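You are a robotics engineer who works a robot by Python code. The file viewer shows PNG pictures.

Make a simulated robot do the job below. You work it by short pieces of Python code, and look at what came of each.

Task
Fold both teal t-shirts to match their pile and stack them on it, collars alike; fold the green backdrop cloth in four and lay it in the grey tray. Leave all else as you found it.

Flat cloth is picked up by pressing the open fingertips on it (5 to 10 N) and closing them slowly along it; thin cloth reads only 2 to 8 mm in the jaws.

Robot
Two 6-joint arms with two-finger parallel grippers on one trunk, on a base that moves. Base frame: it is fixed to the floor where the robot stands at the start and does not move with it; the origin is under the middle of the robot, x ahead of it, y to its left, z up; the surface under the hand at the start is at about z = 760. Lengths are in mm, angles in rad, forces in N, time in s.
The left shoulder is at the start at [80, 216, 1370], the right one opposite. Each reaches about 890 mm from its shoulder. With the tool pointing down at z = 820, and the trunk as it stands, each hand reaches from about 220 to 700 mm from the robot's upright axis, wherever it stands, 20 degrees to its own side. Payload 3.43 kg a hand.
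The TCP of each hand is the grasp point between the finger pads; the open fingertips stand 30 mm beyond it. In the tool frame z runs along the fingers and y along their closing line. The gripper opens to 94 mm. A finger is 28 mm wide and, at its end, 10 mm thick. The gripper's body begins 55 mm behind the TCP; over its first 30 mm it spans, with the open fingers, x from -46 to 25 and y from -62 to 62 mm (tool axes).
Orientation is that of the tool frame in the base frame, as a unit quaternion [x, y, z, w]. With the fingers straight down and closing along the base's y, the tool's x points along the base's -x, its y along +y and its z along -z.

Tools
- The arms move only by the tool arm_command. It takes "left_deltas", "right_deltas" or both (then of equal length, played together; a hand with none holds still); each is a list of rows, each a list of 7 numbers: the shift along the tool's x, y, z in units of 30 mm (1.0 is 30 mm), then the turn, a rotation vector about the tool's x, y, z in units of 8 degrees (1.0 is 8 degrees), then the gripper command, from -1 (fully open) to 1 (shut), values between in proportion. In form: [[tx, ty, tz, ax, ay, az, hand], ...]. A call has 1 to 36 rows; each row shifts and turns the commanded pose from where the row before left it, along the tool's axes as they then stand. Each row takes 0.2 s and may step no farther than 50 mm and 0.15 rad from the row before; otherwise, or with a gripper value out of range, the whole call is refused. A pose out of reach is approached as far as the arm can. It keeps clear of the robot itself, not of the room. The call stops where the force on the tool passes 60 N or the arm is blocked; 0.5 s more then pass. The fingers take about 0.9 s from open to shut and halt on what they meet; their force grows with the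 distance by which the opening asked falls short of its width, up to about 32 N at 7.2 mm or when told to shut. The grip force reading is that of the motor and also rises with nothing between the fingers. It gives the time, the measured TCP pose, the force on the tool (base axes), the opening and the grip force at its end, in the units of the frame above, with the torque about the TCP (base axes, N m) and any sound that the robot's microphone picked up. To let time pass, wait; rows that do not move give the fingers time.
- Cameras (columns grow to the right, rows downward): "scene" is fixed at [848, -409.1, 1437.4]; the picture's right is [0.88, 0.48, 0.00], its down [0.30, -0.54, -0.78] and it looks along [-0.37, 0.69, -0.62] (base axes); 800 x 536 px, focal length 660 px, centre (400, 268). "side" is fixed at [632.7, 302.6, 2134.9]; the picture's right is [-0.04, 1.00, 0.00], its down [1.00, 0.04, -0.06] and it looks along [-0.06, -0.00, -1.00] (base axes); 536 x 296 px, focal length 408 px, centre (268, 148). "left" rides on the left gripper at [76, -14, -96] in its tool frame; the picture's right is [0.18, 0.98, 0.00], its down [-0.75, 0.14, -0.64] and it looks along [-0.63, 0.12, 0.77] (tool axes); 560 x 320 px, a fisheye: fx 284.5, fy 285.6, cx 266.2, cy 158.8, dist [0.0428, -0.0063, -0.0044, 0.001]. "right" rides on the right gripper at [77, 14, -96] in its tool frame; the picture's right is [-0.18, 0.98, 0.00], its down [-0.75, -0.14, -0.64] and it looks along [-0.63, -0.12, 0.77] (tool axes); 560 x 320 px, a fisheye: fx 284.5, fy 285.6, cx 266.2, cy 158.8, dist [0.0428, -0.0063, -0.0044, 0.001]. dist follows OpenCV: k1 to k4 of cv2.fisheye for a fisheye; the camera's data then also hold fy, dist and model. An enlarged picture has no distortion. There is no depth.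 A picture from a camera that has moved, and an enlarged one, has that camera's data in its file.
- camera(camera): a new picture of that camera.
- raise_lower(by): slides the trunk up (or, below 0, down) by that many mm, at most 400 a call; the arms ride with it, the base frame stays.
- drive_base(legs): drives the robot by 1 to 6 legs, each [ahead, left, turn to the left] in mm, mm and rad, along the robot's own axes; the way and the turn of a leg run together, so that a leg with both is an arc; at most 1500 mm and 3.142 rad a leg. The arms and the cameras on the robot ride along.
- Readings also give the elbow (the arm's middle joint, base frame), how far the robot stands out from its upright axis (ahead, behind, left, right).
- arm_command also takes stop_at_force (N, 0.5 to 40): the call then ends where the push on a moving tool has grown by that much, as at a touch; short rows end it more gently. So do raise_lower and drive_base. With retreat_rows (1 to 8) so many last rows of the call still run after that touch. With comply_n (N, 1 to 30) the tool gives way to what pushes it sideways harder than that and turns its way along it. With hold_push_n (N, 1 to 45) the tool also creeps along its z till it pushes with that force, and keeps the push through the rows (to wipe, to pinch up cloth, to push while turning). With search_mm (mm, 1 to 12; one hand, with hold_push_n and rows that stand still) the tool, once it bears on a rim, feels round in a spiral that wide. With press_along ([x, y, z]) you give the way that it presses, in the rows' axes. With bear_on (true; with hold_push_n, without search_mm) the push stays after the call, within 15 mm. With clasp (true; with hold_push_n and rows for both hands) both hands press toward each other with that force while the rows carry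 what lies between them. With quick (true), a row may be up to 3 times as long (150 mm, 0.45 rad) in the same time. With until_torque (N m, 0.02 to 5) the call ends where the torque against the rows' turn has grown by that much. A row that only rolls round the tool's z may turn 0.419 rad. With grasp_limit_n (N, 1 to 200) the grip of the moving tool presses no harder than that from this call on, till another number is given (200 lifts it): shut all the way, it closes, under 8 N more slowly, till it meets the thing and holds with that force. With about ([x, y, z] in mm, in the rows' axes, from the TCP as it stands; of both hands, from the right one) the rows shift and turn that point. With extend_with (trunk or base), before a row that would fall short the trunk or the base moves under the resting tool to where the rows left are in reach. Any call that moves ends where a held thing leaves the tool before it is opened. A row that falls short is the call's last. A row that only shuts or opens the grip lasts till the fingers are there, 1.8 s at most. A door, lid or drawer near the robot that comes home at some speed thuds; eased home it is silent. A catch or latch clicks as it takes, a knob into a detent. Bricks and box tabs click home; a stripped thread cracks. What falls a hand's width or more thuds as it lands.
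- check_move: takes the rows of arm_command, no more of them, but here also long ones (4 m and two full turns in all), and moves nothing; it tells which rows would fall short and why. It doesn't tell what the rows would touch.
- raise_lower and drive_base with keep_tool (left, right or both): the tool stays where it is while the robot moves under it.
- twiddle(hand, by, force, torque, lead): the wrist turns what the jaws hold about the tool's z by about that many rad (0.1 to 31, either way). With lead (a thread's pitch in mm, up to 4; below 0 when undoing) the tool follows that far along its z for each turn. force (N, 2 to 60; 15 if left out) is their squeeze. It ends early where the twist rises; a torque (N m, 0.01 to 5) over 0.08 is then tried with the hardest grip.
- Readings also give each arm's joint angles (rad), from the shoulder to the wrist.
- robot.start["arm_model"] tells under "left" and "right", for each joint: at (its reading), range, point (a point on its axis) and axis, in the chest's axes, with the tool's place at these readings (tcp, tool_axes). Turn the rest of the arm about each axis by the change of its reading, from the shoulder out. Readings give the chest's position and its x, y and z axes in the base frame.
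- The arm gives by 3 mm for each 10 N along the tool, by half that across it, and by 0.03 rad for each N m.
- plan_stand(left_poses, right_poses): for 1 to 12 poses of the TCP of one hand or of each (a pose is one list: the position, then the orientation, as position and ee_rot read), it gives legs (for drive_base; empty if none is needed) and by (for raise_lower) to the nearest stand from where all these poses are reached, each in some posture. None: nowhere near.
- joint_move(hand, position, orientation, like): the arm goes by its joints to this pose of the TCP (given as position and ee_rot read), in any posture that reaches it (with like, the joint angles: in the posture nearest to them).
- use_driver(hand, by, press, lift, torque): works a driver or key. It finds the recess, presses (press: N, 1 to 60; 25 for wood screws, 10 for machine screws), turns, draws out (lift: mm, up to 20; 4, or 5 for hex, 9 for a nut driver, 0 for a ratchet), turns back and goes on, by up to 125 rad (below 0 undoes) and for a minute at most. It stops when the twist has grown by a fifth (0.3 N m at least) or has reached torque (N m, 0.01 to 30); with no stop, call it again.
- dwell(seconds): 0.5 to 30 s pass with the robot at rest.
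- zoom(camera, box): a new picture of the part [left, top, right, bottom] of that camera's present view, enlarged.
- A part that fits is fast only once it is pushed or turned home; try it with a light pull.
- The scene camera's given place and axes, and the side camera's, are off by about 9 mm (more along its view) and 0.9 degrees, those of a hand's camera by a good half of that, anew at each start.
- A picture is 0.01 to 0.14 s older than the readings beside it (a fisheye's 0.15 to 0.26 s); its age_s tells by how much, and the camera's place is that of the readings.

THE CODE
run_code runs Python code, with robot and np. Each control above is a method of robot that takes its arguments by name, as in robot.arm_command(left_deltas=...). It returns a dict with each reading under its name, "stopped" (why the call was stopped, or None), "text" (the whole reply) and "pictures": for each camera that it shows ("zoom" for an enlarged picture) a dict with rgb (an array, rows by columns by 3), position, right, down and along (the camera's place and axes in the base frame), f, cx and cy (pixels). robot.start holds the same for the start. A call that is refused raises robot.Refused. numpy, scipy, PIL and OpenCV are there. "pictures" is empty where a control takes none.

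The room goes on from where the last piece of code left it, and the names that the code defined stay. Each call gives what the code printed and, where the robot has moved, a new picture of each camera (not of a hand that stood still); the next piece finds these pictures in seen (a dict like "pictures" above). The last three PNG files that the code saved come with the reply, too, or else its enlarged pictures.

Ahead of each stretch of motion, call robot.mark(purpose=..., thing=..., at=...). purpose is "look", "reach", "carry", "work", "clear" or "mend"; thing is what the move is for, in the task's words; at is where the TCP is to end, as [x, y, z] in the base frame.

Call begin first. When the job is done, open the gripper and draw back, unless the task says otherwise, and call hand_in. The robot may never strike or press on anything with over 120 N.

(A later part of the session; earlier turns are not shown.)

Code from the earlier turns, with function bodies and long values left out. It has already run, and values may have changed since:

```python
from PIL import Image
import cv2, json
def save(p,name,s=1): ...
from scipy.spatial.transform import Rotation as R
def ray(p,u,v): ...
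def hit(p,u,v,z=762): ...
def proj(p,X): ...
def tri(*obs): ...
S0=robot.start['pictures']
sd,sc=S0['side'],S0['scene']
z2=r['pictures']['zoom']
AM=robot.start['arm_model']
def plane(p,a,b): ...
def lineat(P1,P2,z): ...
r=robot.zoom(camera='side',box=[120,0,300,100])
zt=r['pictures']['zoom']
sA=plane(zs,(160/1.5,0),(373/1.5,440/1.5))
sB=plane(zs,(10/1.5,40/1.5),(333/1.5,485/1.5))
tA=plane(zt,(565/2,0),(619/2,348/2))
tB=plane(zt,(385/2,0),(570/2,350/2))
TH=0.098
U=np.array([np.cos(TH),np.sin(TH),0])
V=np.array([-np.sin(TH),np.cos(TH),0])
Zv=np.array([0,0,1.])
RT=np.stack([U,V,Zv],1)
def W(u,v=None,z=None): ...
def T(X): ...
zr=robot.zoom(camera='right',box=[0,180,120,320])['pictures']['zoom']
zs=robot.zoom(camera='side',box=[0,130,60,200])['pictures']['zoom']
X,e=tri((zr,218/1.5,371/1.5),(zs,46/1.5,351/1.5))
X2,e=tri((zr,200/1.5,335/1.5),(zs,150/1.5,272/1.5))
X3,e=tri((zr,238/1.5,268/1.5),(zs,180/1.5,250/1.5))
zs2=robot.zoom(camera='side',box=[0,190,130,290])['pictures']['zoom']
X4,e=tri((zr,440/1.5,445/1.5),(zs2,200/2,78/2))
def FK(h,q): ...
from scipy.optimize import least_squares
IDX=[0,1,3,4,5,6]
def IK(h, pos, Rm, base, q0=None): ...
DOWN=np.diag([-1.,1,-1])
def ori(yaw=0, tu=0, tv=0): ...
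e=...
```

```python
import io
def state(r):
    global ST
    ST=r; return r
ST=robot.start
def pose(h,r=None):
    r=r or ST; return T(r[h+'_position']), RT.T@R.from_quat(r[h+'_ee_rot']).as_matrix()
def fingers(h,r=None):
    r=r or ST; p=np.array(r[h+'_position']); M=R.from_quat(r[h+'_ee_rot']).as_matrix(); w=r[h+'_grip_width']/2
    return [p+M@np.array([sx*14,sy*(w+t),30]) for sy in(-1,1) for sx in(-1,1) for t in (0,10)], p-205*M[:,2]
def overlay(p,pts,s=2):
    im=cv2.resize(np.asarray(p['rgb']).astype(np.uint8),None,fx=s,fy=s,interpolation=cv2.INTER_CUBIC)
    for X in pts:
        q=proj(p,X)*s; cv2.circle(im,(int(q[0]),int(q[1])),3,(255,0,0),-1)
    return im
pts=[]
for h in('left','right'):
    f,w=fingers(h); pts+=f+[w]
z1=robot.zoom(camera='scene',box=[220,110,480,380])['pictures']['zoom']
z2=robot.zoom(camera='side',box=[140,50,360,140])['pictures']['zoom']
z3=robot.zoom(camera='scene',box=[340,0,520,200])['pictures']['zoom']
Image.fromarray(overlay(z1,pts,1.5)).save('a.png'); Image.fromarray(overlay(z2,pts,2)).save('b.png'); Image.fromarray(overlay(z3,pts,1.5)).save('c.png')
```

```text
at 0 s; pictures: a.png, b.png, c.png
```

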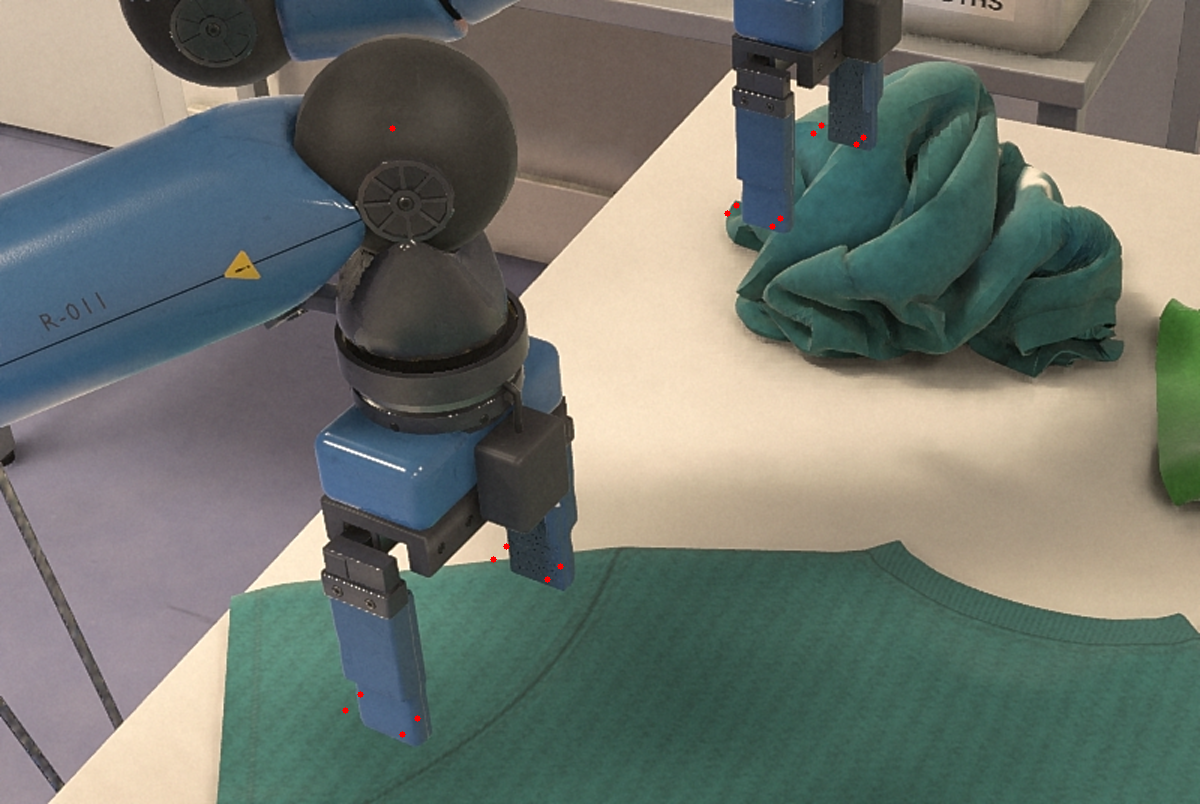

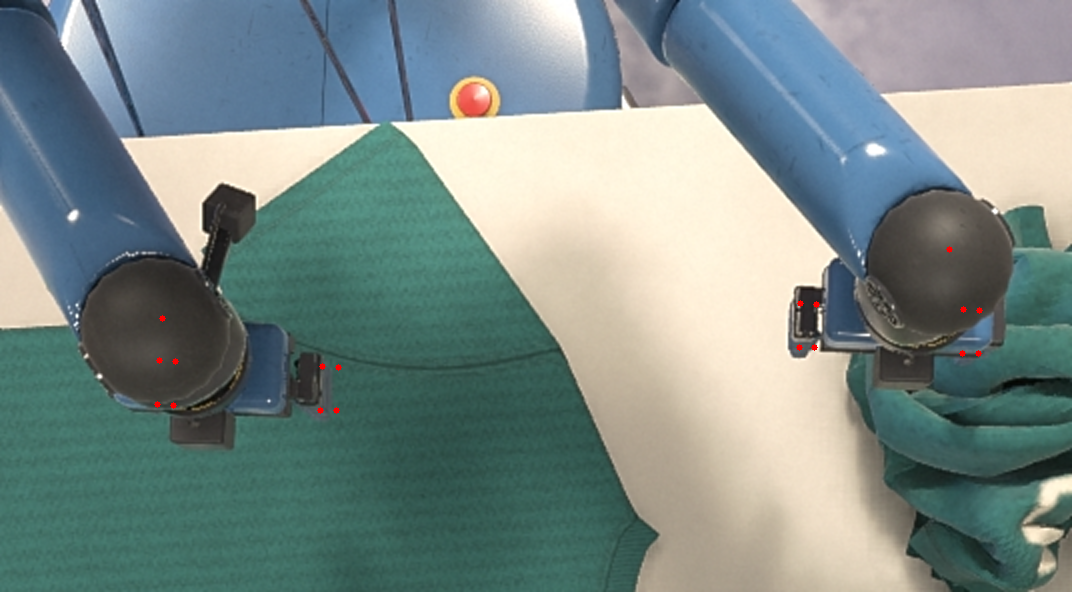

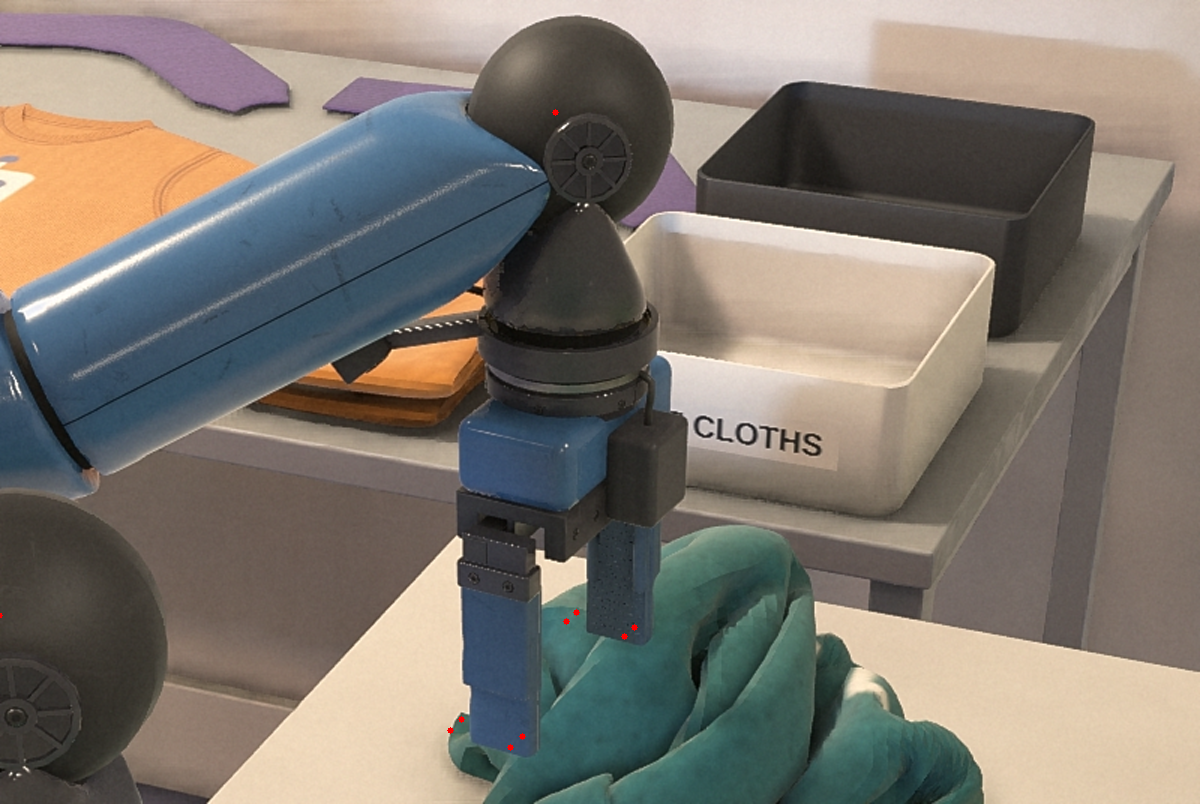

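```python
def tonative(z,base,u,v):
    return ((u-z['cx'])/z['f']*base['f']+base['cx'],(v-z['cy'])/z['f']*base['f']+base['cy'])
fl,wl=fingers('left'); fr,wr=fingers('right')
obsK=[('scene',wr,tonative(z1,sc,406/1.5,143/1.5)),('scene',wl,tonative(z3,sc,571/1.5,119/1.5)),
      ('side',wr,tonative(z2,sd,154/2,331/2)),('side',wl,tonative(z2,sd,940/2,262/2))]
def shifted(cam,z,s,X,d):
    q=proj(z,X)*s+np.array(d); return (cam,X,tonative(z,S0[cam],q[0]/s,q[1]/s))
obsK+=[shifted('scene',z1,1.5,np.mean(fr,0),(15,9)),shifted('scene',z3,1.5,np.mean(fl,0),(17,7)),shifted('side',z2,2,np.mean(fr[4:],0),(-9,9)),shifted('side',z2,2,np.mean(fl[:4],0),(-9,10))]
com=[((638,517),(195,246.5)),((764,472),(231.5,284)),((546,316),(277.5,190)),((450,292),(274.5,143)),((761,201),(427,271)),((227,309),(220,59))]
def corr(p,x):
    q=dict(p); Rm=R.from_rotvec(np.radians(x[3:])).as_matrix(); q['position']=np.array(p['position'])+x[:3]
    for k in('right','down','along'): q[k]=Rm@np.array(p[k])
    return q
def f(x):
    c={'scene':corr(sc,x[:6]),'side':corr(sd,x[6:])}
    e=[x[:3]/6,x[3:6]/0.6,x[6:9]/6,x[9:]/0.6]
    for cam,X,uv in obsK: e.append((proj(c[cam],X)-uv)/0.5)
    for a,b in com: e.append((hit(c['scene'],*a,763)-hit(c['side'],*b,763))[:2]/3)
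    return np.concatenate(e)
s=least_squares(f,np.zeros(12)); CORR={'scene':s.x[:6],'side':s.x[6:]}; print(s.x,np.round(s.fun[12:],1))
def cam(name,box=None):
    p=robot.camera(camera=name)['pictures'][name] if box is None else robot.zoom(camera=name,box=[int(b) for b in box])['pictures']['zoom']
    return corr(p,CORR[name]) if name in CORR else p
def ortho(ps,u0,u1,v0,v1,z=763,s=1.0,grid=50,name=None,marks=()):
    # picture: v grows to the right, u downward (as the side camera)
    uu,vv=np.meshgrid(np.arange(u0,u1,1/s),np.arange(v0,v1,1/s),indexing='ij')
    X=W(np.stack([uu,vv,np.full_like(uu,z)],-1)); out=np.zeros(uu.shape+(3,),np.uint8)
    for p in ps:
        q=proj(p,X).astype(np.float32); H,Wd=p['rgb'].shape[:2]
        m=(q[...,0]>0.5)&(q[...,0]<Wd-0.5)&(q[...,1]>0.5)&(q[...,1]<H-0.5)
        im=cv2.remap(np.asarray(p['rgb']).astype(np.uint8),q[...,0]-0.5,q[...,1]-0.5,cv2.INTER_CUBIC,borderMode=cv2.BORDER_REPLICATE); out[m]=im[m]
    raw=out.copy()
    if grid:
        for u in range(int(np.ceil(u0/grid)*grid),u1,grid):
            cv2.putText(out,str(u),(2,int((u-u0)*s)+4),0,0.4,(255,0,0),1)
            for v in range(int(np.ceil(v0/grid)*grid),v1,grid):
                cv2.drawMarker(out,(int((v-v0)*s),int((u-u0)*s)),(255,60,60) if u%100==0 and v%100==0 else (255,255,0),cv2.MARKER_CROSS,5,1)
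        for v in range(int(np.ceil(v0/grid)*grid),v1,grid): cv2.putText(out,str(v),(int((v-v0)*s)-14,12),0,0.4,(255,0,0),1)
    for m in marks: cv2.circle(out,(int((m[1]-v0)*s),int((m[0]-u0)*s)),4,(255,0,255),1)
    if name: Image.fromarray(out).save(name)
    return raw
def top(u0,u1,v0,v1,z=763,s=1.0,name='top.png',grid=50,marks=(),c='side'):
    full=cam(c); H,Wd=full['rgb'].shape[:2]
    q=proj(full,W(np.array([[u,v,z] for u in(u0,u1) for v in(v0,v1)],float)))
    a=np.clip(q.min(0)-1,0,[Wd,H]); b=np.clip(q.max(0)+1,0,[Wd,H])
    k=min(6,s*(3.4 if c=='side' else 1.6)); bw,bh=Wd/k,H/k
    nx=int(np.ceil((b[0]-a[0])/bw)); ny=int(np.ceil((b[1]-a[1])/bh)); ps=[full]
    if k>1.2:
      for i in range(nx):
        for j in range(ny):
            ps.append(cam(c,[max(0,a[0]+(b[0]-a[0])*i/nx-1),max(0,a[1]+(b[1]-a[1])*j/ny-1),min(Wd,a[0]+(b[0]-a[0])*(i+1)/nx+2),min(H,a[1]+(b[1]-a[1])*(j+1)/ny+2)]))
    return ortho(ps,u0,u1,v0,v1,z,s,grid,name,marks)
o=top(220,1060,-680,780,s=0.9)
sdc=corr(sd,CORR['side'])
for n,(u,v) in dict(hemN=(66.5,106.5),hemF=(70.5,253.5),pitF=(195,246.5),slvF1=(190,261),slvF2=(231.5,284),shF=(262,229),colF=(277.5,190),colN=(274.5,143),shN=(254,107),slvN2=(220,59),tabNL=(408,48),tabFL=(427,271),tabN0=(0,72),tabF0=(60,292)).items():
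    print(n,T(hit(sdc,u,v)))
```

```text
[-2.63  2.82  3.01 -0.23  0.3   0.16 -6.21  2.25  1.85  0.13 -0.03 -0.03] [ 0.2 -1.   0.   0.7 -0.1 -0.5 -0.  -0.5  0.   0.9  0.3  0.3  0.4 -0.1  0.2 -0.5  0.4  0.   0.3  1.2 -0.3  0.7  1.7 -0.1  0.7 -1.4  0.3 -0.8]
hemN [ 387.41 -423.55  762.  ]
hemF [ 880.07 -425.43  762.  ]
pitF [882.39 -11.98 762.  ]
slvF1 [928.82 -30.9  762.  ]
slvF2 [1012.06  102.35  762.  ]
shF [838.49 213.8  762.  ]
colF [712.42 273.44 762.  ]
colN [554.05 273.15 762.  ]
shN [427.51 211.23 762.  ]
slvN2 [255.31 104.89 762.  ]
tabNL [255.8  750.24 762.  ]
tabFL [1009.53  751.77  762.  ]
tabN0 [ 255.18 -645.94  762.  ]
tabF0 [1003.26 -463.9   762.  ]
at 0 s; pictures: top.png
```

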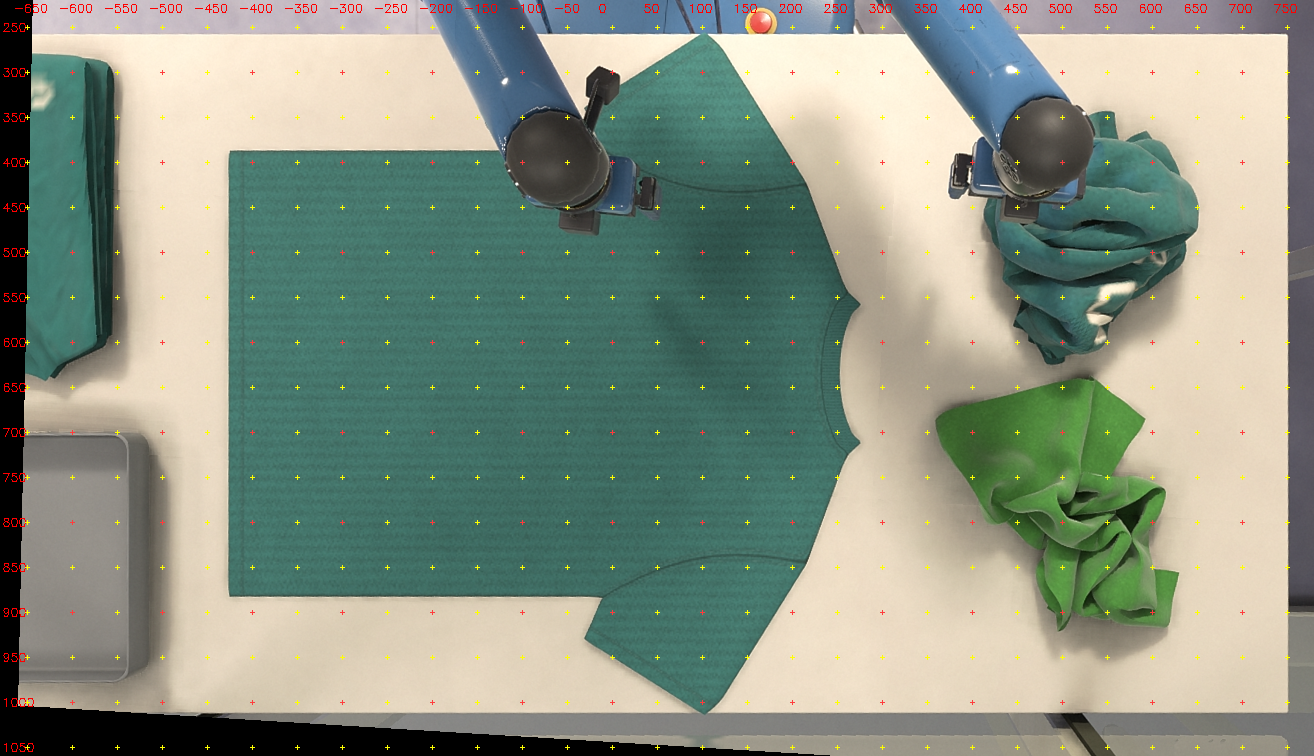

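```python
from scipy.interpolate import PchipInterpolator
from scipy.spatial.transform import Slerp
GW={'left':94.,'right':94.}
def brief(r):
    s=f"t={r['t']:.1f} stopped={r['stopped']} base={np.round(base(r),3)}"
    for h in('left','right'):
        p,M=pose(h,r); s+=f"\n {h} p={np.round(p,1)} z={np.round(M[:,2],2)} y={np.round(M[:,1],2)} F={np.round(T(r[h+'_ft_force']),1)} w={r[h+'_grip_width']} gf={r[h+'_grip_force']} q={np.round(r[h+'_joint angles'],2)}"
    print(s)
    ex=[l for l in r['text'].split('\n') if not any(l.startswith(k) for k in('t:','left_','right_','trunk travel','robot x','stands out','chest '))]
    if ex: print(' ',' | '.join(ex))
def base(r=None):
    r=r or ST; x,y,hd=r['robot x, y, heading']; p=T([x,y,0]); return np.array([p[0],p[1],hd-TH,r['chest position'][2]])
def curve(h,keys,ts=None):
    p0,M0=pose(h); P=[p0];Ms=[M0];G=[GW[h]]
    for k in keys:
        P.append(np.array(k[0],float) if k[0] is not None else P[-1]); Ms.append(k[1] if len(k)>1 and k[1] is not None else Ms[-1]); G.append(k[2] if len(k)>2 and k[2] is not None else G[-1])
    P=np.array(P)
    if ts is None:
        d=np.array([np.linalg.norm(P[i+1]-P[i])+150*R.from_matrix(Ms[i+1]@Ms[i].T).magnitude()+1 for i in range(len(P)-1)]); t=np.r_[0,np.cumsum(d)]/d.sum()
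    else: t=np.r_[0,ts]/ts[-1]
    t[-1]=1
    fp=PchipInterpolator(t,P); fr=Slerp(t,R.from_matrix(Ms))
    return lambda s:(fp(s),fr(s).as_matrix(),float(np.interp(s,t,G)))
def rows_of(samples):
    out=[]
    for (p0,M0,_),(p1,M1,g) in zip(samples[:-1],samples[1:]):
        out.append([float(x) for x in np.r_[M0.T@(p1-p0)/30,R.from_matrix(M0.T@M1).as_rotvec()/np.radians(8),np.clip(1-2*g/94,-1,1)]])
    return out
def plan(L=None,Rr=None,ts=None,step=40,n=None,ease=0.5,rot=0.14):
    cs={h:curve(h,k,ts) for h,k in(('left',L),('right',Rr)) if k}
    for N in ([n] if n else range(1,200)):
        x=np.linspace(0,1,N+1); s=np.clip((1-ease)*x+ease*(0.5-0.5*np.cos(np.pi*x)),0,1)
        sm={h:[c(t) for t in s] for h,c in cs.items()}; rw={h:rows_of(v) for h,v in sm.items()}
        A=np.concatenate([np.array(v) for v in rw.values()])
        if n or (np.linalg.norm(A[:,:3],axis=1).max()*30<=step and np.linalg.norm(A[:,3:6],axis=1).max()*np.radians(8)<=rot): break
    return rw,sm
def reach(sm,b=None,verbose=True):
    b=base() if b is None else b; worst=0
    for h,v in sm.items():
        q=np.array(ST[h+'_joint angles']); es=[]; els=[]
        for p,M,g in v:
            q,e,el,wr=IK(h,p,M,b,q); es.append(e); els.append(el[2])
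        worst=max(worst,max(es))
        if verbose: print(' reach',h,'n',len(v)-1,'err',np.round(es).astype(int) if max(es)>1 else 0,'elbow zmin',round(min(els)),'q',np.round(q,2))
    return worst
def run(rw,sm=None,quiet=False,**kw):
    N=len(next(iter(rw.values())))
    for i in range(0,N,36):
        r=state(robot.arm_command(**{h+'_deltas':v[i:i+36] for h,v in rw.items()},**kw))
        if r['stopped']: break
    for h,v in rw.items(): GW[h]=(1-v[-1][6])*47
    if not quiet or r['stopped']: brief(r)
    return r
def move(L=None,Rr=None,ts=None,step=40,n=None,ease=0.5,tol=12,dry=False,quiet=False,rot=0.14,**kw):
    rw,sm=plan(L,Rr,ts,step,n,ease,rot)
    e=reach(sm,verbose=dry)
    if dry: return rw,sm
    if e>tol: reach(sm); raise Exception('out of reach')
    return run(rw,sm,quiet,**kw)
def drive(*targets,**kw):
    b=base()[:3].copy(); legs=[]
    for t in targets:
        t=np.array(t,float); d=t[:2]-b[:2]; dh=t[2]-b[2]
        c,s=np.cos(b[2]),np.sin(b[2]); legs.append([float(c*d[0]+s*d[1]),float(-s*d[0]+c*d[1]),float(dh)]); b=t
    r=state(robot.drive_base(legs=legs,**kw)); brief(r); return r
def trunk(z,**kw):
    r=state(robot.raise_lower(by=float(z-base()[3]),**kw)); brief(r); return r
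def mark(purpose,thing,at): robot.mark(purpose=purpose,thing=thing,at=[float(round(x)) for x in W(at)])
mark('reach','flat teal t-shirt, near sleeve and hem corner',[300,92,800])
drive((65,-155,0))
trunk(1320)
```

```text
t=2.1 stopped=None base=[  71.07 -152.99    0.   1370.  ]
 left p=[476.6 309.8 909.1] z=[-0.  0. -1.] y=[-0.  1.  0.] F=[-0.5 -0.6 -0.1] w=94.0 gf=0.0 q=[ 0.65  0.18  0.    1.8   0.   -1.98 -0.65]
 right p=[529.3 -96.7 909.4] z=[ 0.  0. -1.] y=[-0.  1.  0.] F=[ 1.5 -2.2  2.5] w=94.0 gf=0.1 q=[-0.63  0.34  0.    1.59  0.   -1.92  0.62]
t=3.3 stopped=None base=[  70.9  -152.67    0.   1319.9 ]
 left p=[476.5 310.8 859. ] z=[ 0.  0. -1.] y=[-0.  1.  0.] F=[-0.5 -1.4  0. ] w=94.0 gf=0.0 q=[ 0.65  0.18  0.    1.8   0.   -1.98 -0.65]
 right p=[529.6 -95.8 859.7] z=[ 0. -0. -1.] y=[-0.  1. -0.] F=[ 1.5 -0.8  1.9] w=94.0 gf=0.0 q=[-0.62  0.34  0.    1.59  0.   -1.92  0.62]
at 3 s; pictures: scene, right, left, side
```

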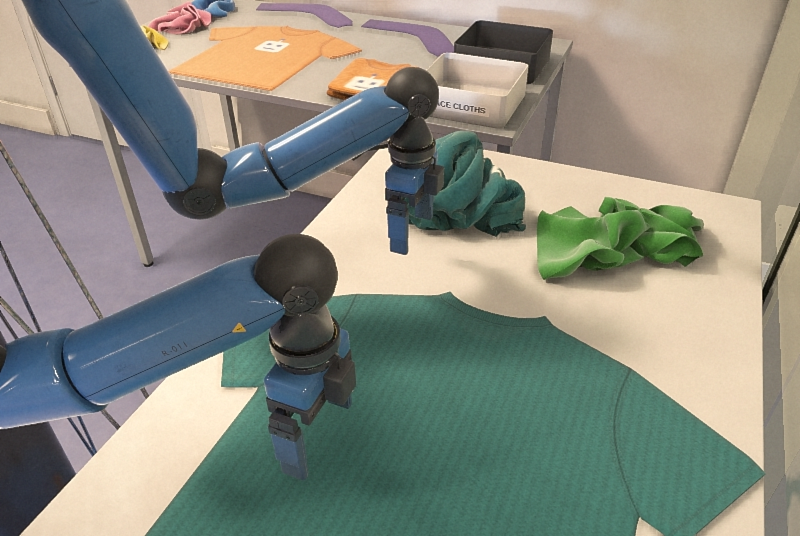

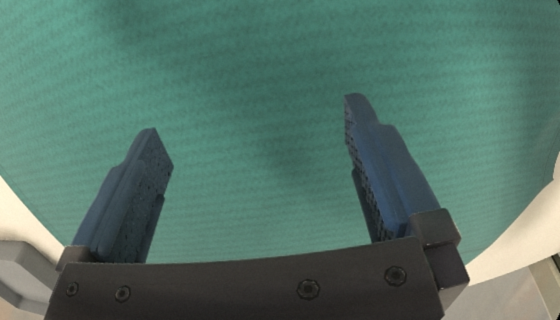

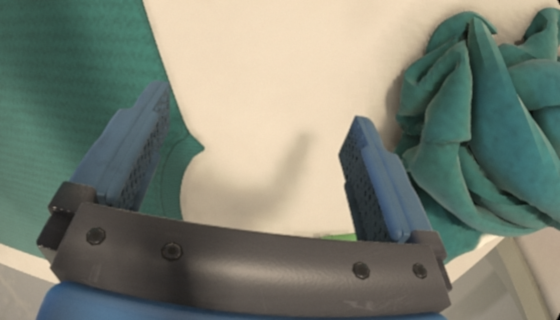

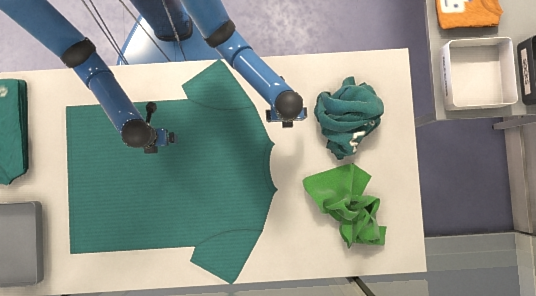

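```python
Y=ori(-90)
rw,sm=move(L=[((300,92,830),Y,46)],Rr=[((420,-408,855),Y,46)],dry=True)
run(rw)
pr=cam('right'); save(pr,'a.png',2)
```

```text
reach left n 15 err 0 elbow zmin 956 q [ 0.19 -0.57  0.    2.38  0.   -1.81 -1.76]
 reach right n 15 err [0 0 0 0 0 0 0 1 2 3 3 2 2 2 1 1] elbow zmin 956 q [ 0.15 -0.19  0.    2.2  -0.   -2.01  1.42]
t=6.3 stopped=None base=[  70.9  -152.67    0.   1319.9 ]
 left p=[338.8 141.  836.6] z=[-0.01 -0.   -1.  ] y=[ 0.94  0.34 -0.01] F=[ 0.1 -1.  -0.1] w=52.6 gf=0.0 q=[ 0.39 -0.4   0.    2.31 -0.   -1.91 -1.62]
 right p=[ 435.6 -361.6  854.1] z=[ 0.  0. -1.] y=[0.97 0.23 0.  ] F=[ 0.4 -1.5  0.3] w=52.6 gf=0.1 q=[-0.02 -0.16  0.    2.17  0.   -2.01  1.36]
  left hand out of reach, approached as far as the arm can: row 12 (row 12: the arm would meet the robot's body; short by 19.0 mm and 0.105 rad) | left joints allow a turn about the tool's z of: [1.396, 0.0] | right joints allow a turn about the tool's z of: [1.571, -4.363]
at 6 s; pictures: scene, right, left, side, a.png
```

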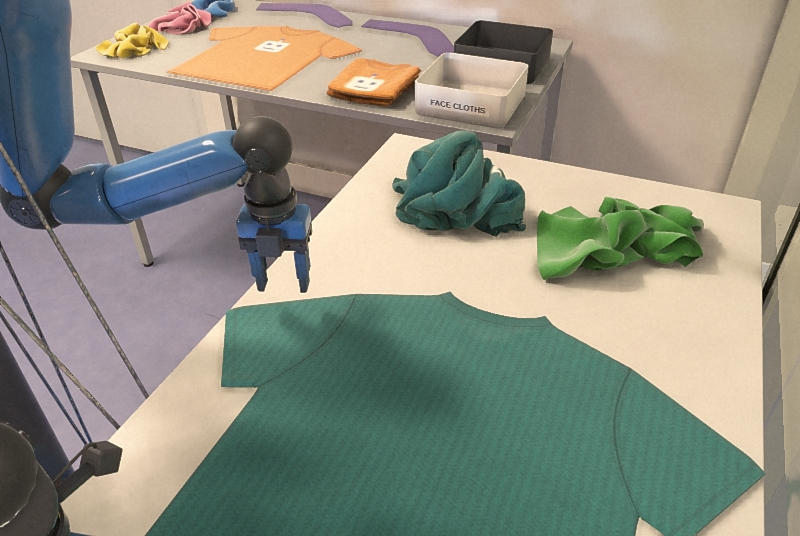

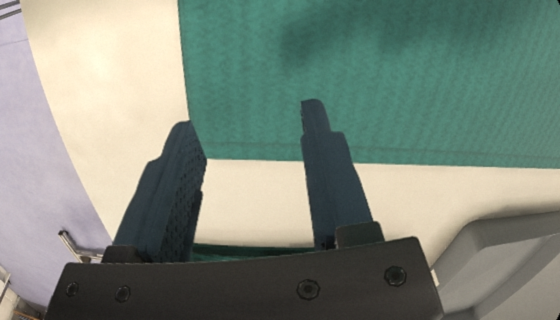

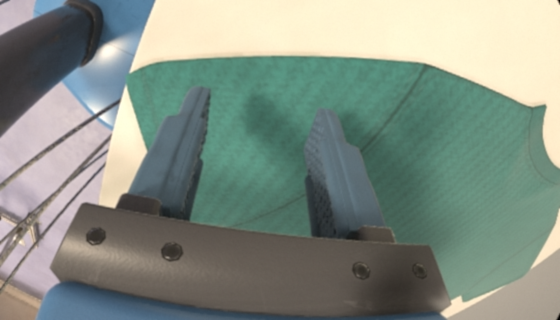

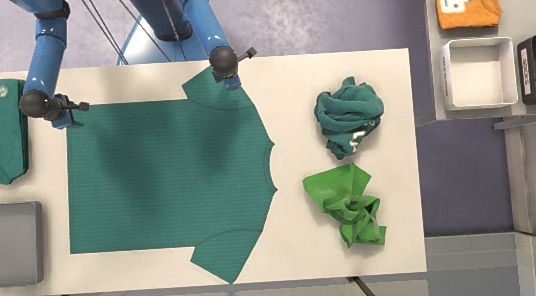

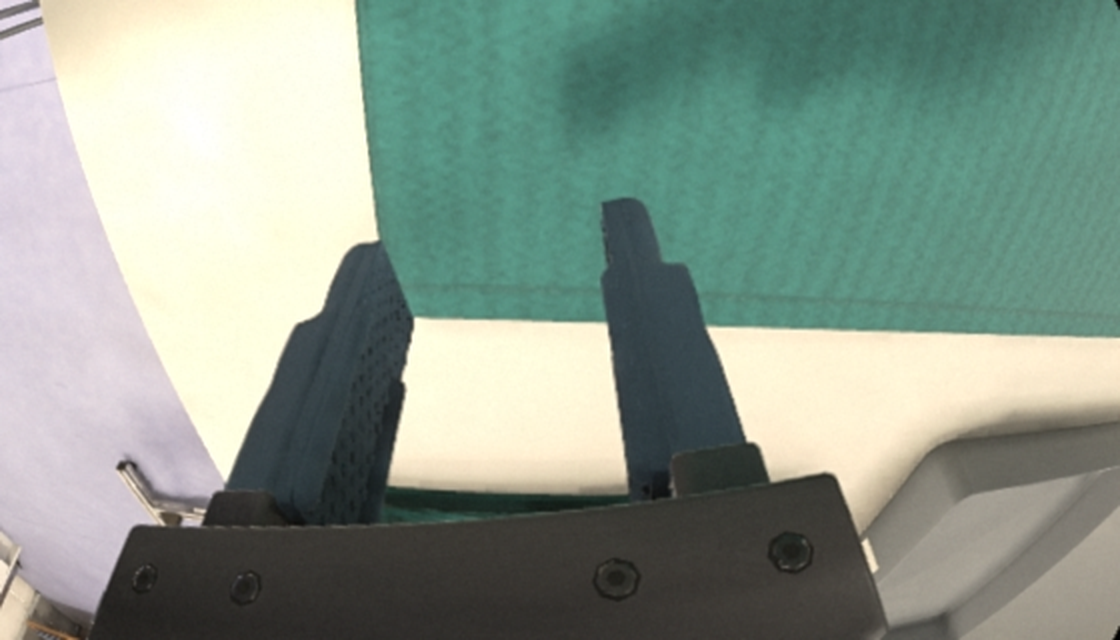

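```python
GW={'left':52.6,'right':52.6}
def chk(h,*poses,full=False):
    p,M=pose(h); sm=[(p,M,GW[h])]+[(np.array(a,float),b,GW[h]) for a,b in poses]
    r=robot.check_move(**{h+'_deltas':rows_of(sm)}); return r if full else r['text']
r=chk('left',((300,92,792),Y),full=True); print({k:v for k,v in r.items()})
for du in (0,20,40,60):
    for dv in (0,-40,-80):
        print(du,dv,chk('left',((300+du,92+dv,792),Y))[:170].replace('\n',' '))
```

```text
{'stopped': None, 'text': "left hand would fall short: row 1 (row 1: the arm would meet the robot's body; short by 77.0 mm and 0.349 rad; another posture of the arm reaches the last pose; with extend_with the robot looks for a place from which the rows are in reach)", 'left hand would fall short': "row 1 (row 1: the arm would meet the robot's body; short by 77.0 mm and 0.349 rad; another posture of the arm reaches the last pose; with extend_with the robot looks for a place from which the rows are in reach)", 'pictures': {}}
0 0 left hand would fall short: row 1 (row 1: the arm would meet the robot's body; short by 77.0 mm and 0.349 rad; another posture of the arm reaches the last pose; with exte
0 -40 every row is in reach
0 -80 every row is in reach
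20 0 every row is in reach
20 -40 every row is in reach
20 -80 every row is in reach
40 0 every row is in reach
40 -40 every row is in reach
40 -80 every row is in reach
60 0 every row is in reach
60 -40 every row is in reach
60 -80 every row is in reach
at 6 s; pictures: scene, side
```

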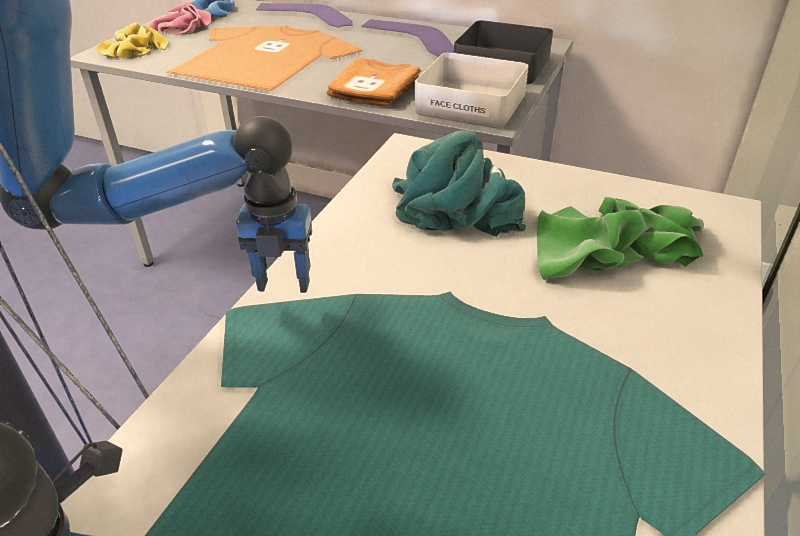

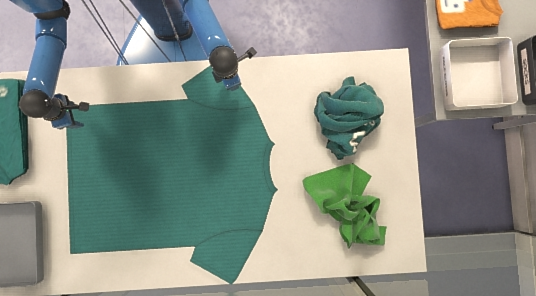

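```python
pl=cam('left'); pr=cam('right')
print('sleeve tip',T(hit(pl,129,72)),'shoulder',T(hit(pl,425,64)),'collar',T(hit(pl,546,104)))
print('side edge',T(hit(pr,178,0)),T(hit(pr,188,118)),'hem',T(hit(pr,210,158.5)),T(hit(pr,400,164)),T(hit(pr,555,168)))
def check(rw):
    N=len(next(iter(rw.values())))
    if N<=36: return robot.check_move(**{h+'_deltas':v for h,v in rw.items()})['text']
    return None
def move(L=None,Rr=None,ts=None,step=40,n=None,ease=0.5,dry=False,quiet=False,rot=0.14,force=False,**kw):
    rw,sm=plan(L,Rr,ts,step,n,ease,rot)
    N=len(next(iter(rw.values())))
    if N<=36: tx=check(rw)
    else:
        ix=np.unique(np.round(np.linspace(0,N,36)).astype(int)); tx=check({h:rows_of([v[i] for i in ix]) for h,v in sm.items()})
    ok=tx.startswith('every row')
    if dry or not ok: print('check:',N,tx); reach(sm)
    if dry: return rw,sm
    if not ok and not force: raise Exception('not in reach')
    return run(rw,sm,quiet,**kw)
for v in (90,85,80):
    move(L=[((335,v-5,822),ori(-85),48),((301,v,797),Y,46)],Rr=[((422,-402,825),ori(-88),48),((421,-408,797),Y,46)],dry=True)
```

```text
sleeve tip [252.58 103.21 762.  ] shoulder [421.37 212.04 762.  ] collar [559.05 273.17 762.  ]
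side edge [ 376.65 -311.06  762.  ] [ 376.04 -401.49  762.  ] hem [ 390.89 -442.18  762.  ] [ 565.5  -440.62  762.  ] [ 825.87 -437.96  762.  ]
check: 4 every row is in reach
 reach left n 4 err 0 elbow zmin 972 q [ 0.17 -0.58  0.    2.28  0.   -1.71 -1.75]
 reach right n 4 err 0 elbow zmin 956 q [ 0.15 -0.22  0.    2.05 -0.   -1.82  1.42]
check: 4 every row is in reach
 reach left n 4 err 0 elbow zmin 972 q [ 0.14 -0.58  0.    2.28  0.   -1.7  -1.72]
 reach right n 4 err 0 elbow zmin 956 q [ 0.15 -0.22  0.    2.05 -0.   -1.82  1.42]
check: 4 every row is in reach
 reach left n 4 err 0 elbow zmin 972 q [ 0.11 -0.58  0.    2.28  0.   -1.7  -1.68]
 reach right n 4 err 0 elbow zmin 956 q [ 0.15 -0.22  0.    2.05 -0.   -1.82  1.42]
at 6 s; pictures: scene, side
```

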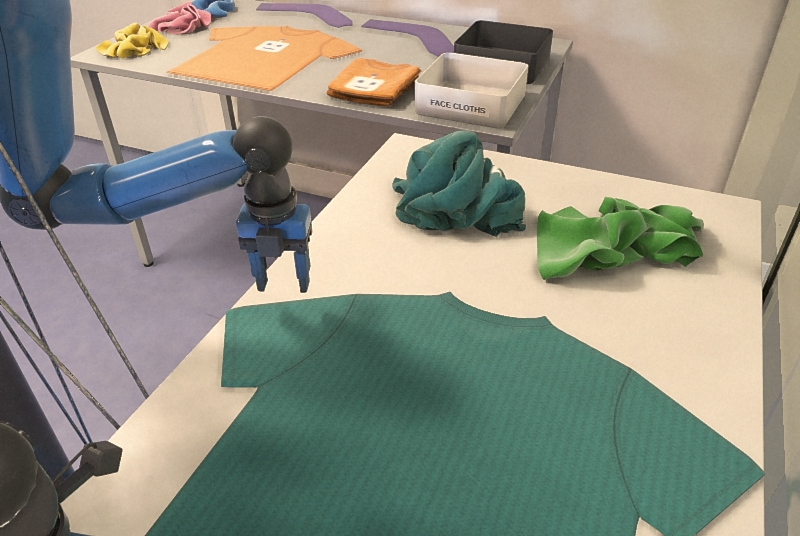

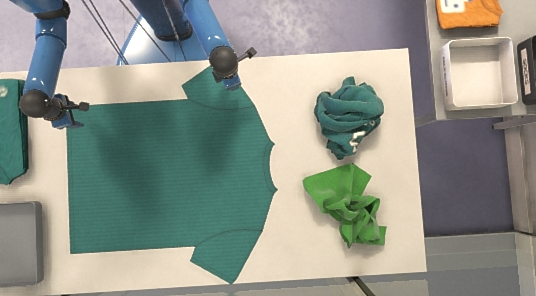

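```python
Image.fromarray(overlay(pl,fingers('left')[0]+[W(255.3,104.9,762),W(427.5,211.2,762),W(554,273,762)],2)).save('a.png')
Image.fromarray(overlay(pr,fingers('right')[0]+[W(387.5,v,762) for v in(-424,-400,-350,-320)]+[W(u,-424.5,762) for u in(450,500,600,700)],2)).save('b.png')
Image.fromarray(overlay(cam('side',[0,40,270,150]),fingers('right')[0]+[fingers('right')[1]]+fingers('left')[0]+[fingers('left')[1]],2)).save('c.png')
```

```text
at 6 s; pictures: a.png, b.png, c.png
```

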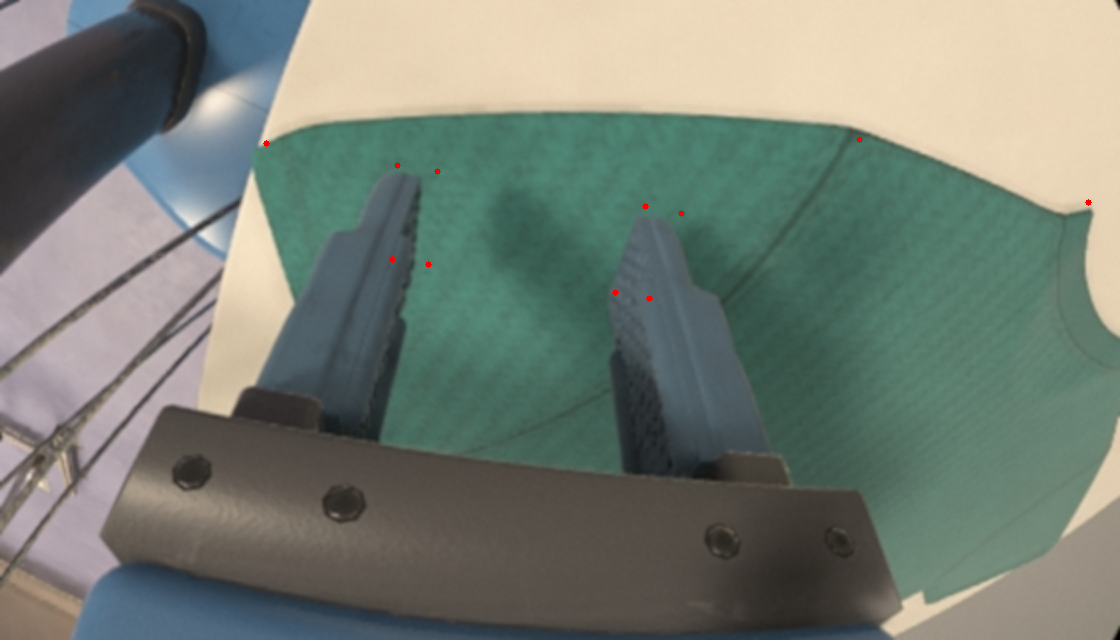

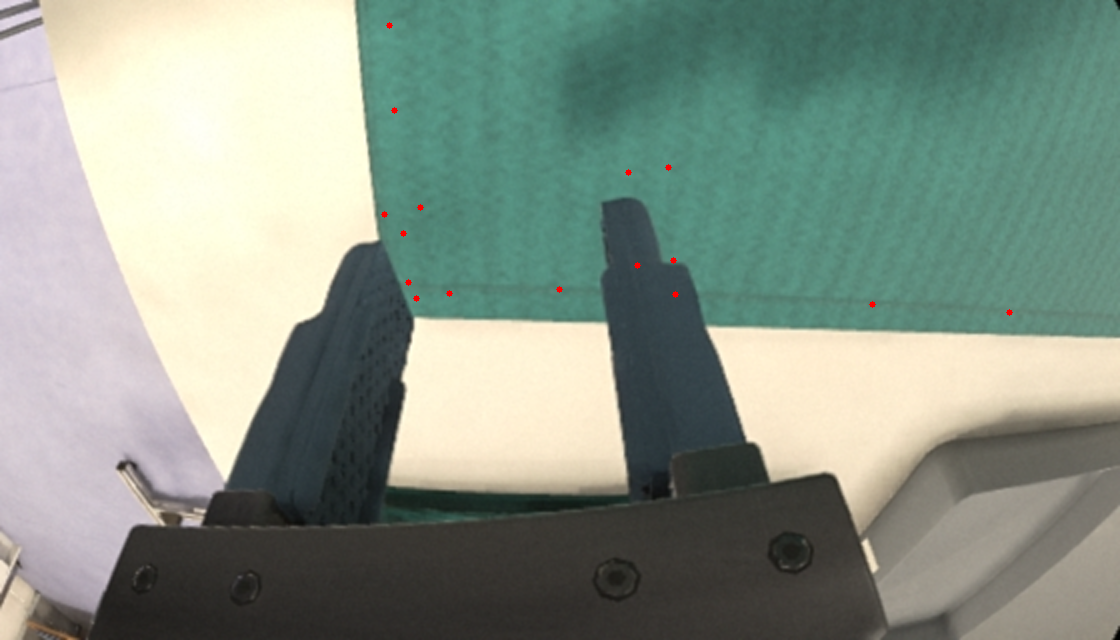

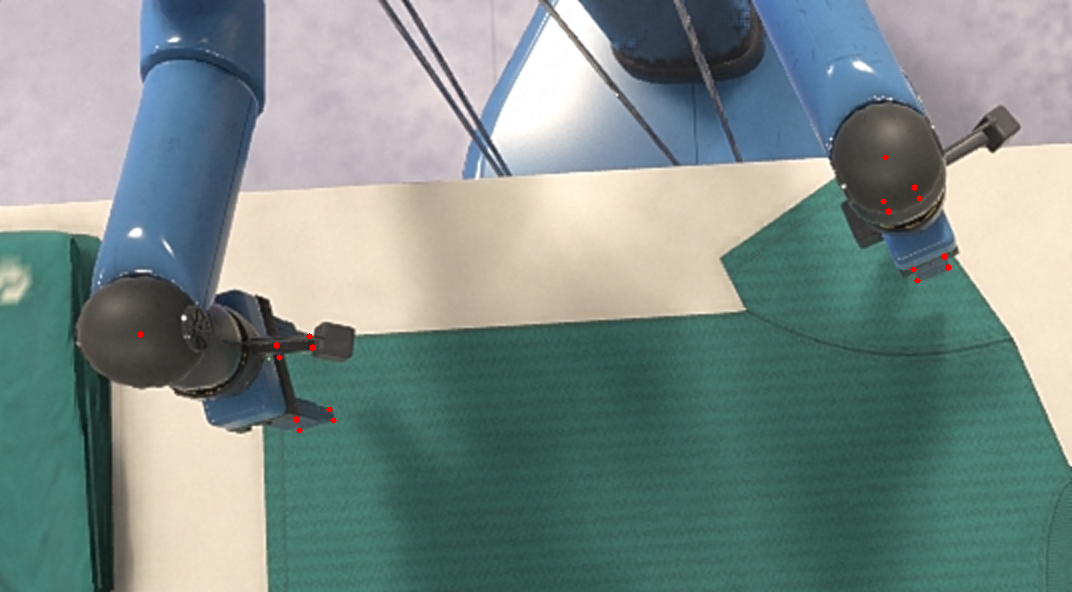

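```python
def hcorr(p,x):
    q=dict(p); C=np.stack([p['right'],p['down'],p['along']],1); C2=C@R.from_rotvec(np.radians(x[3:])).as_matrix()
    q['position']=np.array(p['position'])+C@x[:3]; q['right'],q['down'],q['along']=C2.T; return q
fr=fingers('right')[0]; fl=fingers('left')[0]
def near(p,pts,uv): return pts[int(np.argmin([np.linalg.norm(proj(p,X)*2-uv) for X in pts]))]
oR=[(pr,near(pr,fr,a),np.array(b)/2) for a,b in(((628,172),(602,200)),((420,207),(382,239)),((449,293),(414,320)))]+[(S0['right'],W(554,273.2,762),(508,93)),(S0['right'],W(712.4,273.4,762),(485,186))]
oL=[(pl,near(pl,fl,a),np.array(b)/2) for a,b in(((437,171),(422,175)),((645,206),(641,215)),((615,292),(609,300)))]+[(pl,W(255.3,104.9,762),(129,72)),(pl,W(427.5,211.2,762),(425,64)),(pl,W(554,273.2,762),(546,104))]
def fR(x):
    e=[x[:3]/4,x[3:]/0.7]+[(proj(hcorr(p,x),X)-uv)/1.5 for p,X,uv in oR]; c=hcorr(pr,x)
    e.append([(T(hit(c,*q))[0]-387.5)/2 for q in((178,0),(188,118))]+[(T(hit(c,*q))[1]+424.5)/2 for q in((210,158.5),(400,164),(555,168))]); return np.concatenate(e)
def fL(x): return np.concatenate([x[:3]/4,x[3:]/0.7]+[(proj(hcorr(p,x),X)-uv)/1.5 for p,X,uv in oL])
HC={}
for h,f in(('right',fR),('left',fL)):
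    s=least_squares(f,np.zeros(6)); HC[h]=s.x; print(h,s.x,np.round(s.fun[6:],1))
def cam(name,box=None):
    p=robot.camera(camera=name)['pictures'][name] if box is None else robot.zoom(camera=name,box=[int(b) for b in box])['pictures']['zoom']
    return corr(p,CORR[name]) if name in CORR else hcorr(p,HC[name])
zr2=hcorr(zr,HC['right']); zs_=corr(zs,CORR['side'])
X,e=tri((zr2,218/1.5,371/1.5),(zs_,46/1.5,351/1.5)); print('collar pt',T(X),e)
X2,e=tri((zr2,200/1.5,335/1.5),(zs_,150/1.5,272/1.5)); print('shoulder',T(X2),e)
print('other collar pt',T(hit(zr2,35/1.5,412/1.5,X[2])))
X4,e=tri((zr2,440/1.5,445/1.5),(corr(zs2,CORR['side']),200/2,78/2)); print('tray rim',T(X4),e,T(hit(zr2,0,515/1.5,X4[2])))
move(L=[((335,82,822),ori(-85),48),((301,87,797),Y,46)],Rr=[((422,-402,825),ori(-88),48),((421,-408,797),Y,46)],n=6)
def hold(hands,n=5,**kw):
    r=state(robot.arm_command(**{h+'_deltas':[[0,0,0,0,0,0,1-2*GW[h]/94]]*n for h in hands},**kw)); brief(r); return r
r=hold(('left','right'),5,hold_push_n=7)
```

```text
right [ 8.14 -6.56  7.69  0.85 -0.16  0.14] [-0.6 -0.1  0.2 -0.4  1.1  1.9 -0.  -0.5 -1.1  2.3  0.  -0.3 -2.1 -1.6 -0.6]
left [ 2.52 -2.33  2.19 -0.36  0.01  0.1 ] [ 1.   0.1 -1.4 -1.6 -0.4 -0.9 -0.8  0.5  2.2  3.9 -0.6 -1.8]
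collar pt [ 643.61 -620.86  774.24] [2.0, 2.0]
shoulder [ 604.92 -559.81  785.25] [0.7, 0.7]
other collar pt [ 649.56 -758.37  774.24]
tray rim [ 705.5  -522.69  796.7 ] [0.3, 0.3] [ 705.03 -843.18  796.7 ]
t=7.9 stopped=None base=[  70.9  -152.67    0.   1319.9 ]
 left p=[300.3  86.4 796.6] z=[ 0. -0. -1.] y=[ 1. -0.  0.] F=[-1.2 -0.8 -0.4] w=46.7 gf=0.2 q=[ 0.16 -0.59  0.    2.29  0.   -1.7  -1.73]
 right p=[ 420.7 -408.6  798.4] z=[-0.  0. -1.] y=[ 1. -0. -0.] F=[ 1.3 -0.9  0.9] w=46.5 gf=0.1 q=[ 0.15 -0.22  0.    2.05  0.   -1.83  1.42]
  left joints allow a turn about the tool's z of: [1.222, -4.712] | right joints allow a turn about the tool's z of: [1.571, -4.363]
t=9.4 stopped=None base=[  70.9  -152.67    0.   1319.9 ]
 left p=[300.8  86.5 792.5] z=[ 0.  0. -1.] y=[ 1. -0.  0.] F=[-1.   0.4  6.6] w=45.6 gf=0.0 q=[ 0.16 -0.58  0.    2.27  0.   -1.69 -1.73]
 right p=[ 420.8 -408.8  793.3] z=[ 0.  0. -1.] y=[1. 0. 0.] F=[ 1.5 -0.9  5.1] w=45.6 gf=0.1 q=[ 0.15 -0.23  0.    2.04  0.   -1.81  1.42]
  left joints allow a turn about the tool's z of: [1.222, -4.712] | right joints allow a turn about the tool's z of: [1.571, -4.363]
at 10 s; pictures: scene, right, left, side
```

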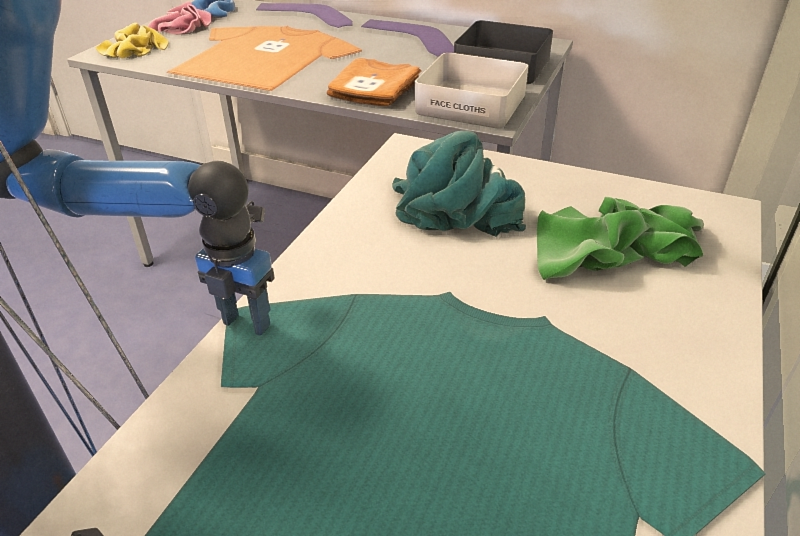

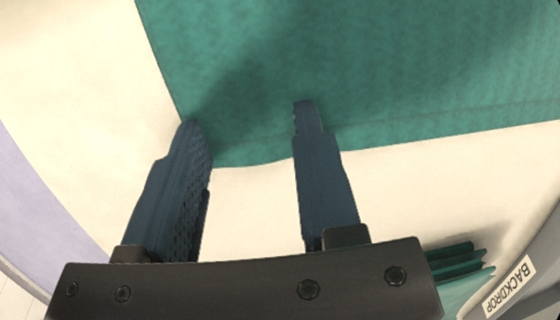

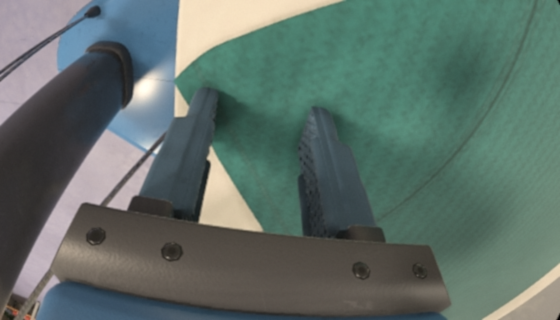

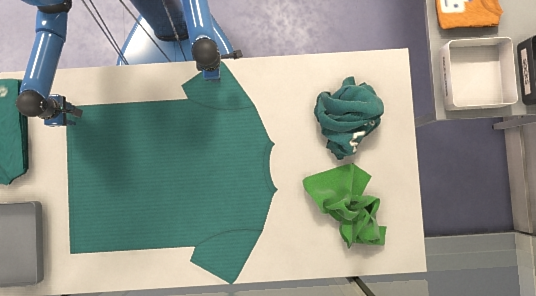

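```python
def pinch(sh,push=7,n=7,end=14):
    # sh: hand -> unit table direction in which the TCP creeps while the jaws close (the finger on that side stays put), times share
    rw={}
    for h,d in sh.items():
        p,M=pose(h); w0=GW[h]; ws=list(np.linspace(w0,end,n+1)[1:]); rows=[]; wp=w0
        for w in ws+[0]:
            dd=M.T@(np.array(d,float)*(wp-max(w,6))/2)/30; wp=w
            rows.append([float(dd[0]),float(dd[1]),float(dd[2]),0,0,0,float(1-2*w/94)])
        rows+=[[0,0,0,0,0,0,1]]*2; rw[h]=rows
    return run(rw,hold_push_n=push) if push else run(rw)
mark('work','flat teal t-shirt: fold the near side in',[690,87,800])
r=pinch({'left':(0.9,0,0),'right':(0.9,0,0)})
save(cam('scene',[150,250,400,420]),'a.png')
```

```text
t=12.4 stopped=None base=[  70.9  -152.67    0.   1319.9 ]
 left p=[318.5  87.  792.6] z=[ 0. -0. -1.] y=[1. 0. 0.] F=[-2.  -1.1  5.8] w=4.8 gf=3.3 q=[ 0.14 -0.53  0.    2.24  0.   -1.71 -1.71]
 right p=[ 438.  -408.3  793. ] z=[-0. -0. -1.] y=[ 1.  0. -0.] F=[ 0.7 -0.9  6.5] w=4.6 gf=7.6 q=[ 0.14 -0.18  0.    2.   -0.   -1.82  1.43]
  left joints allow a turn about the tool's z of: [1.222, -4.712] | right joints allow a turn about the tool's z of: [1.571, -4.363]
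at 13 s; pictures: scene, right, left, side, a.png
```

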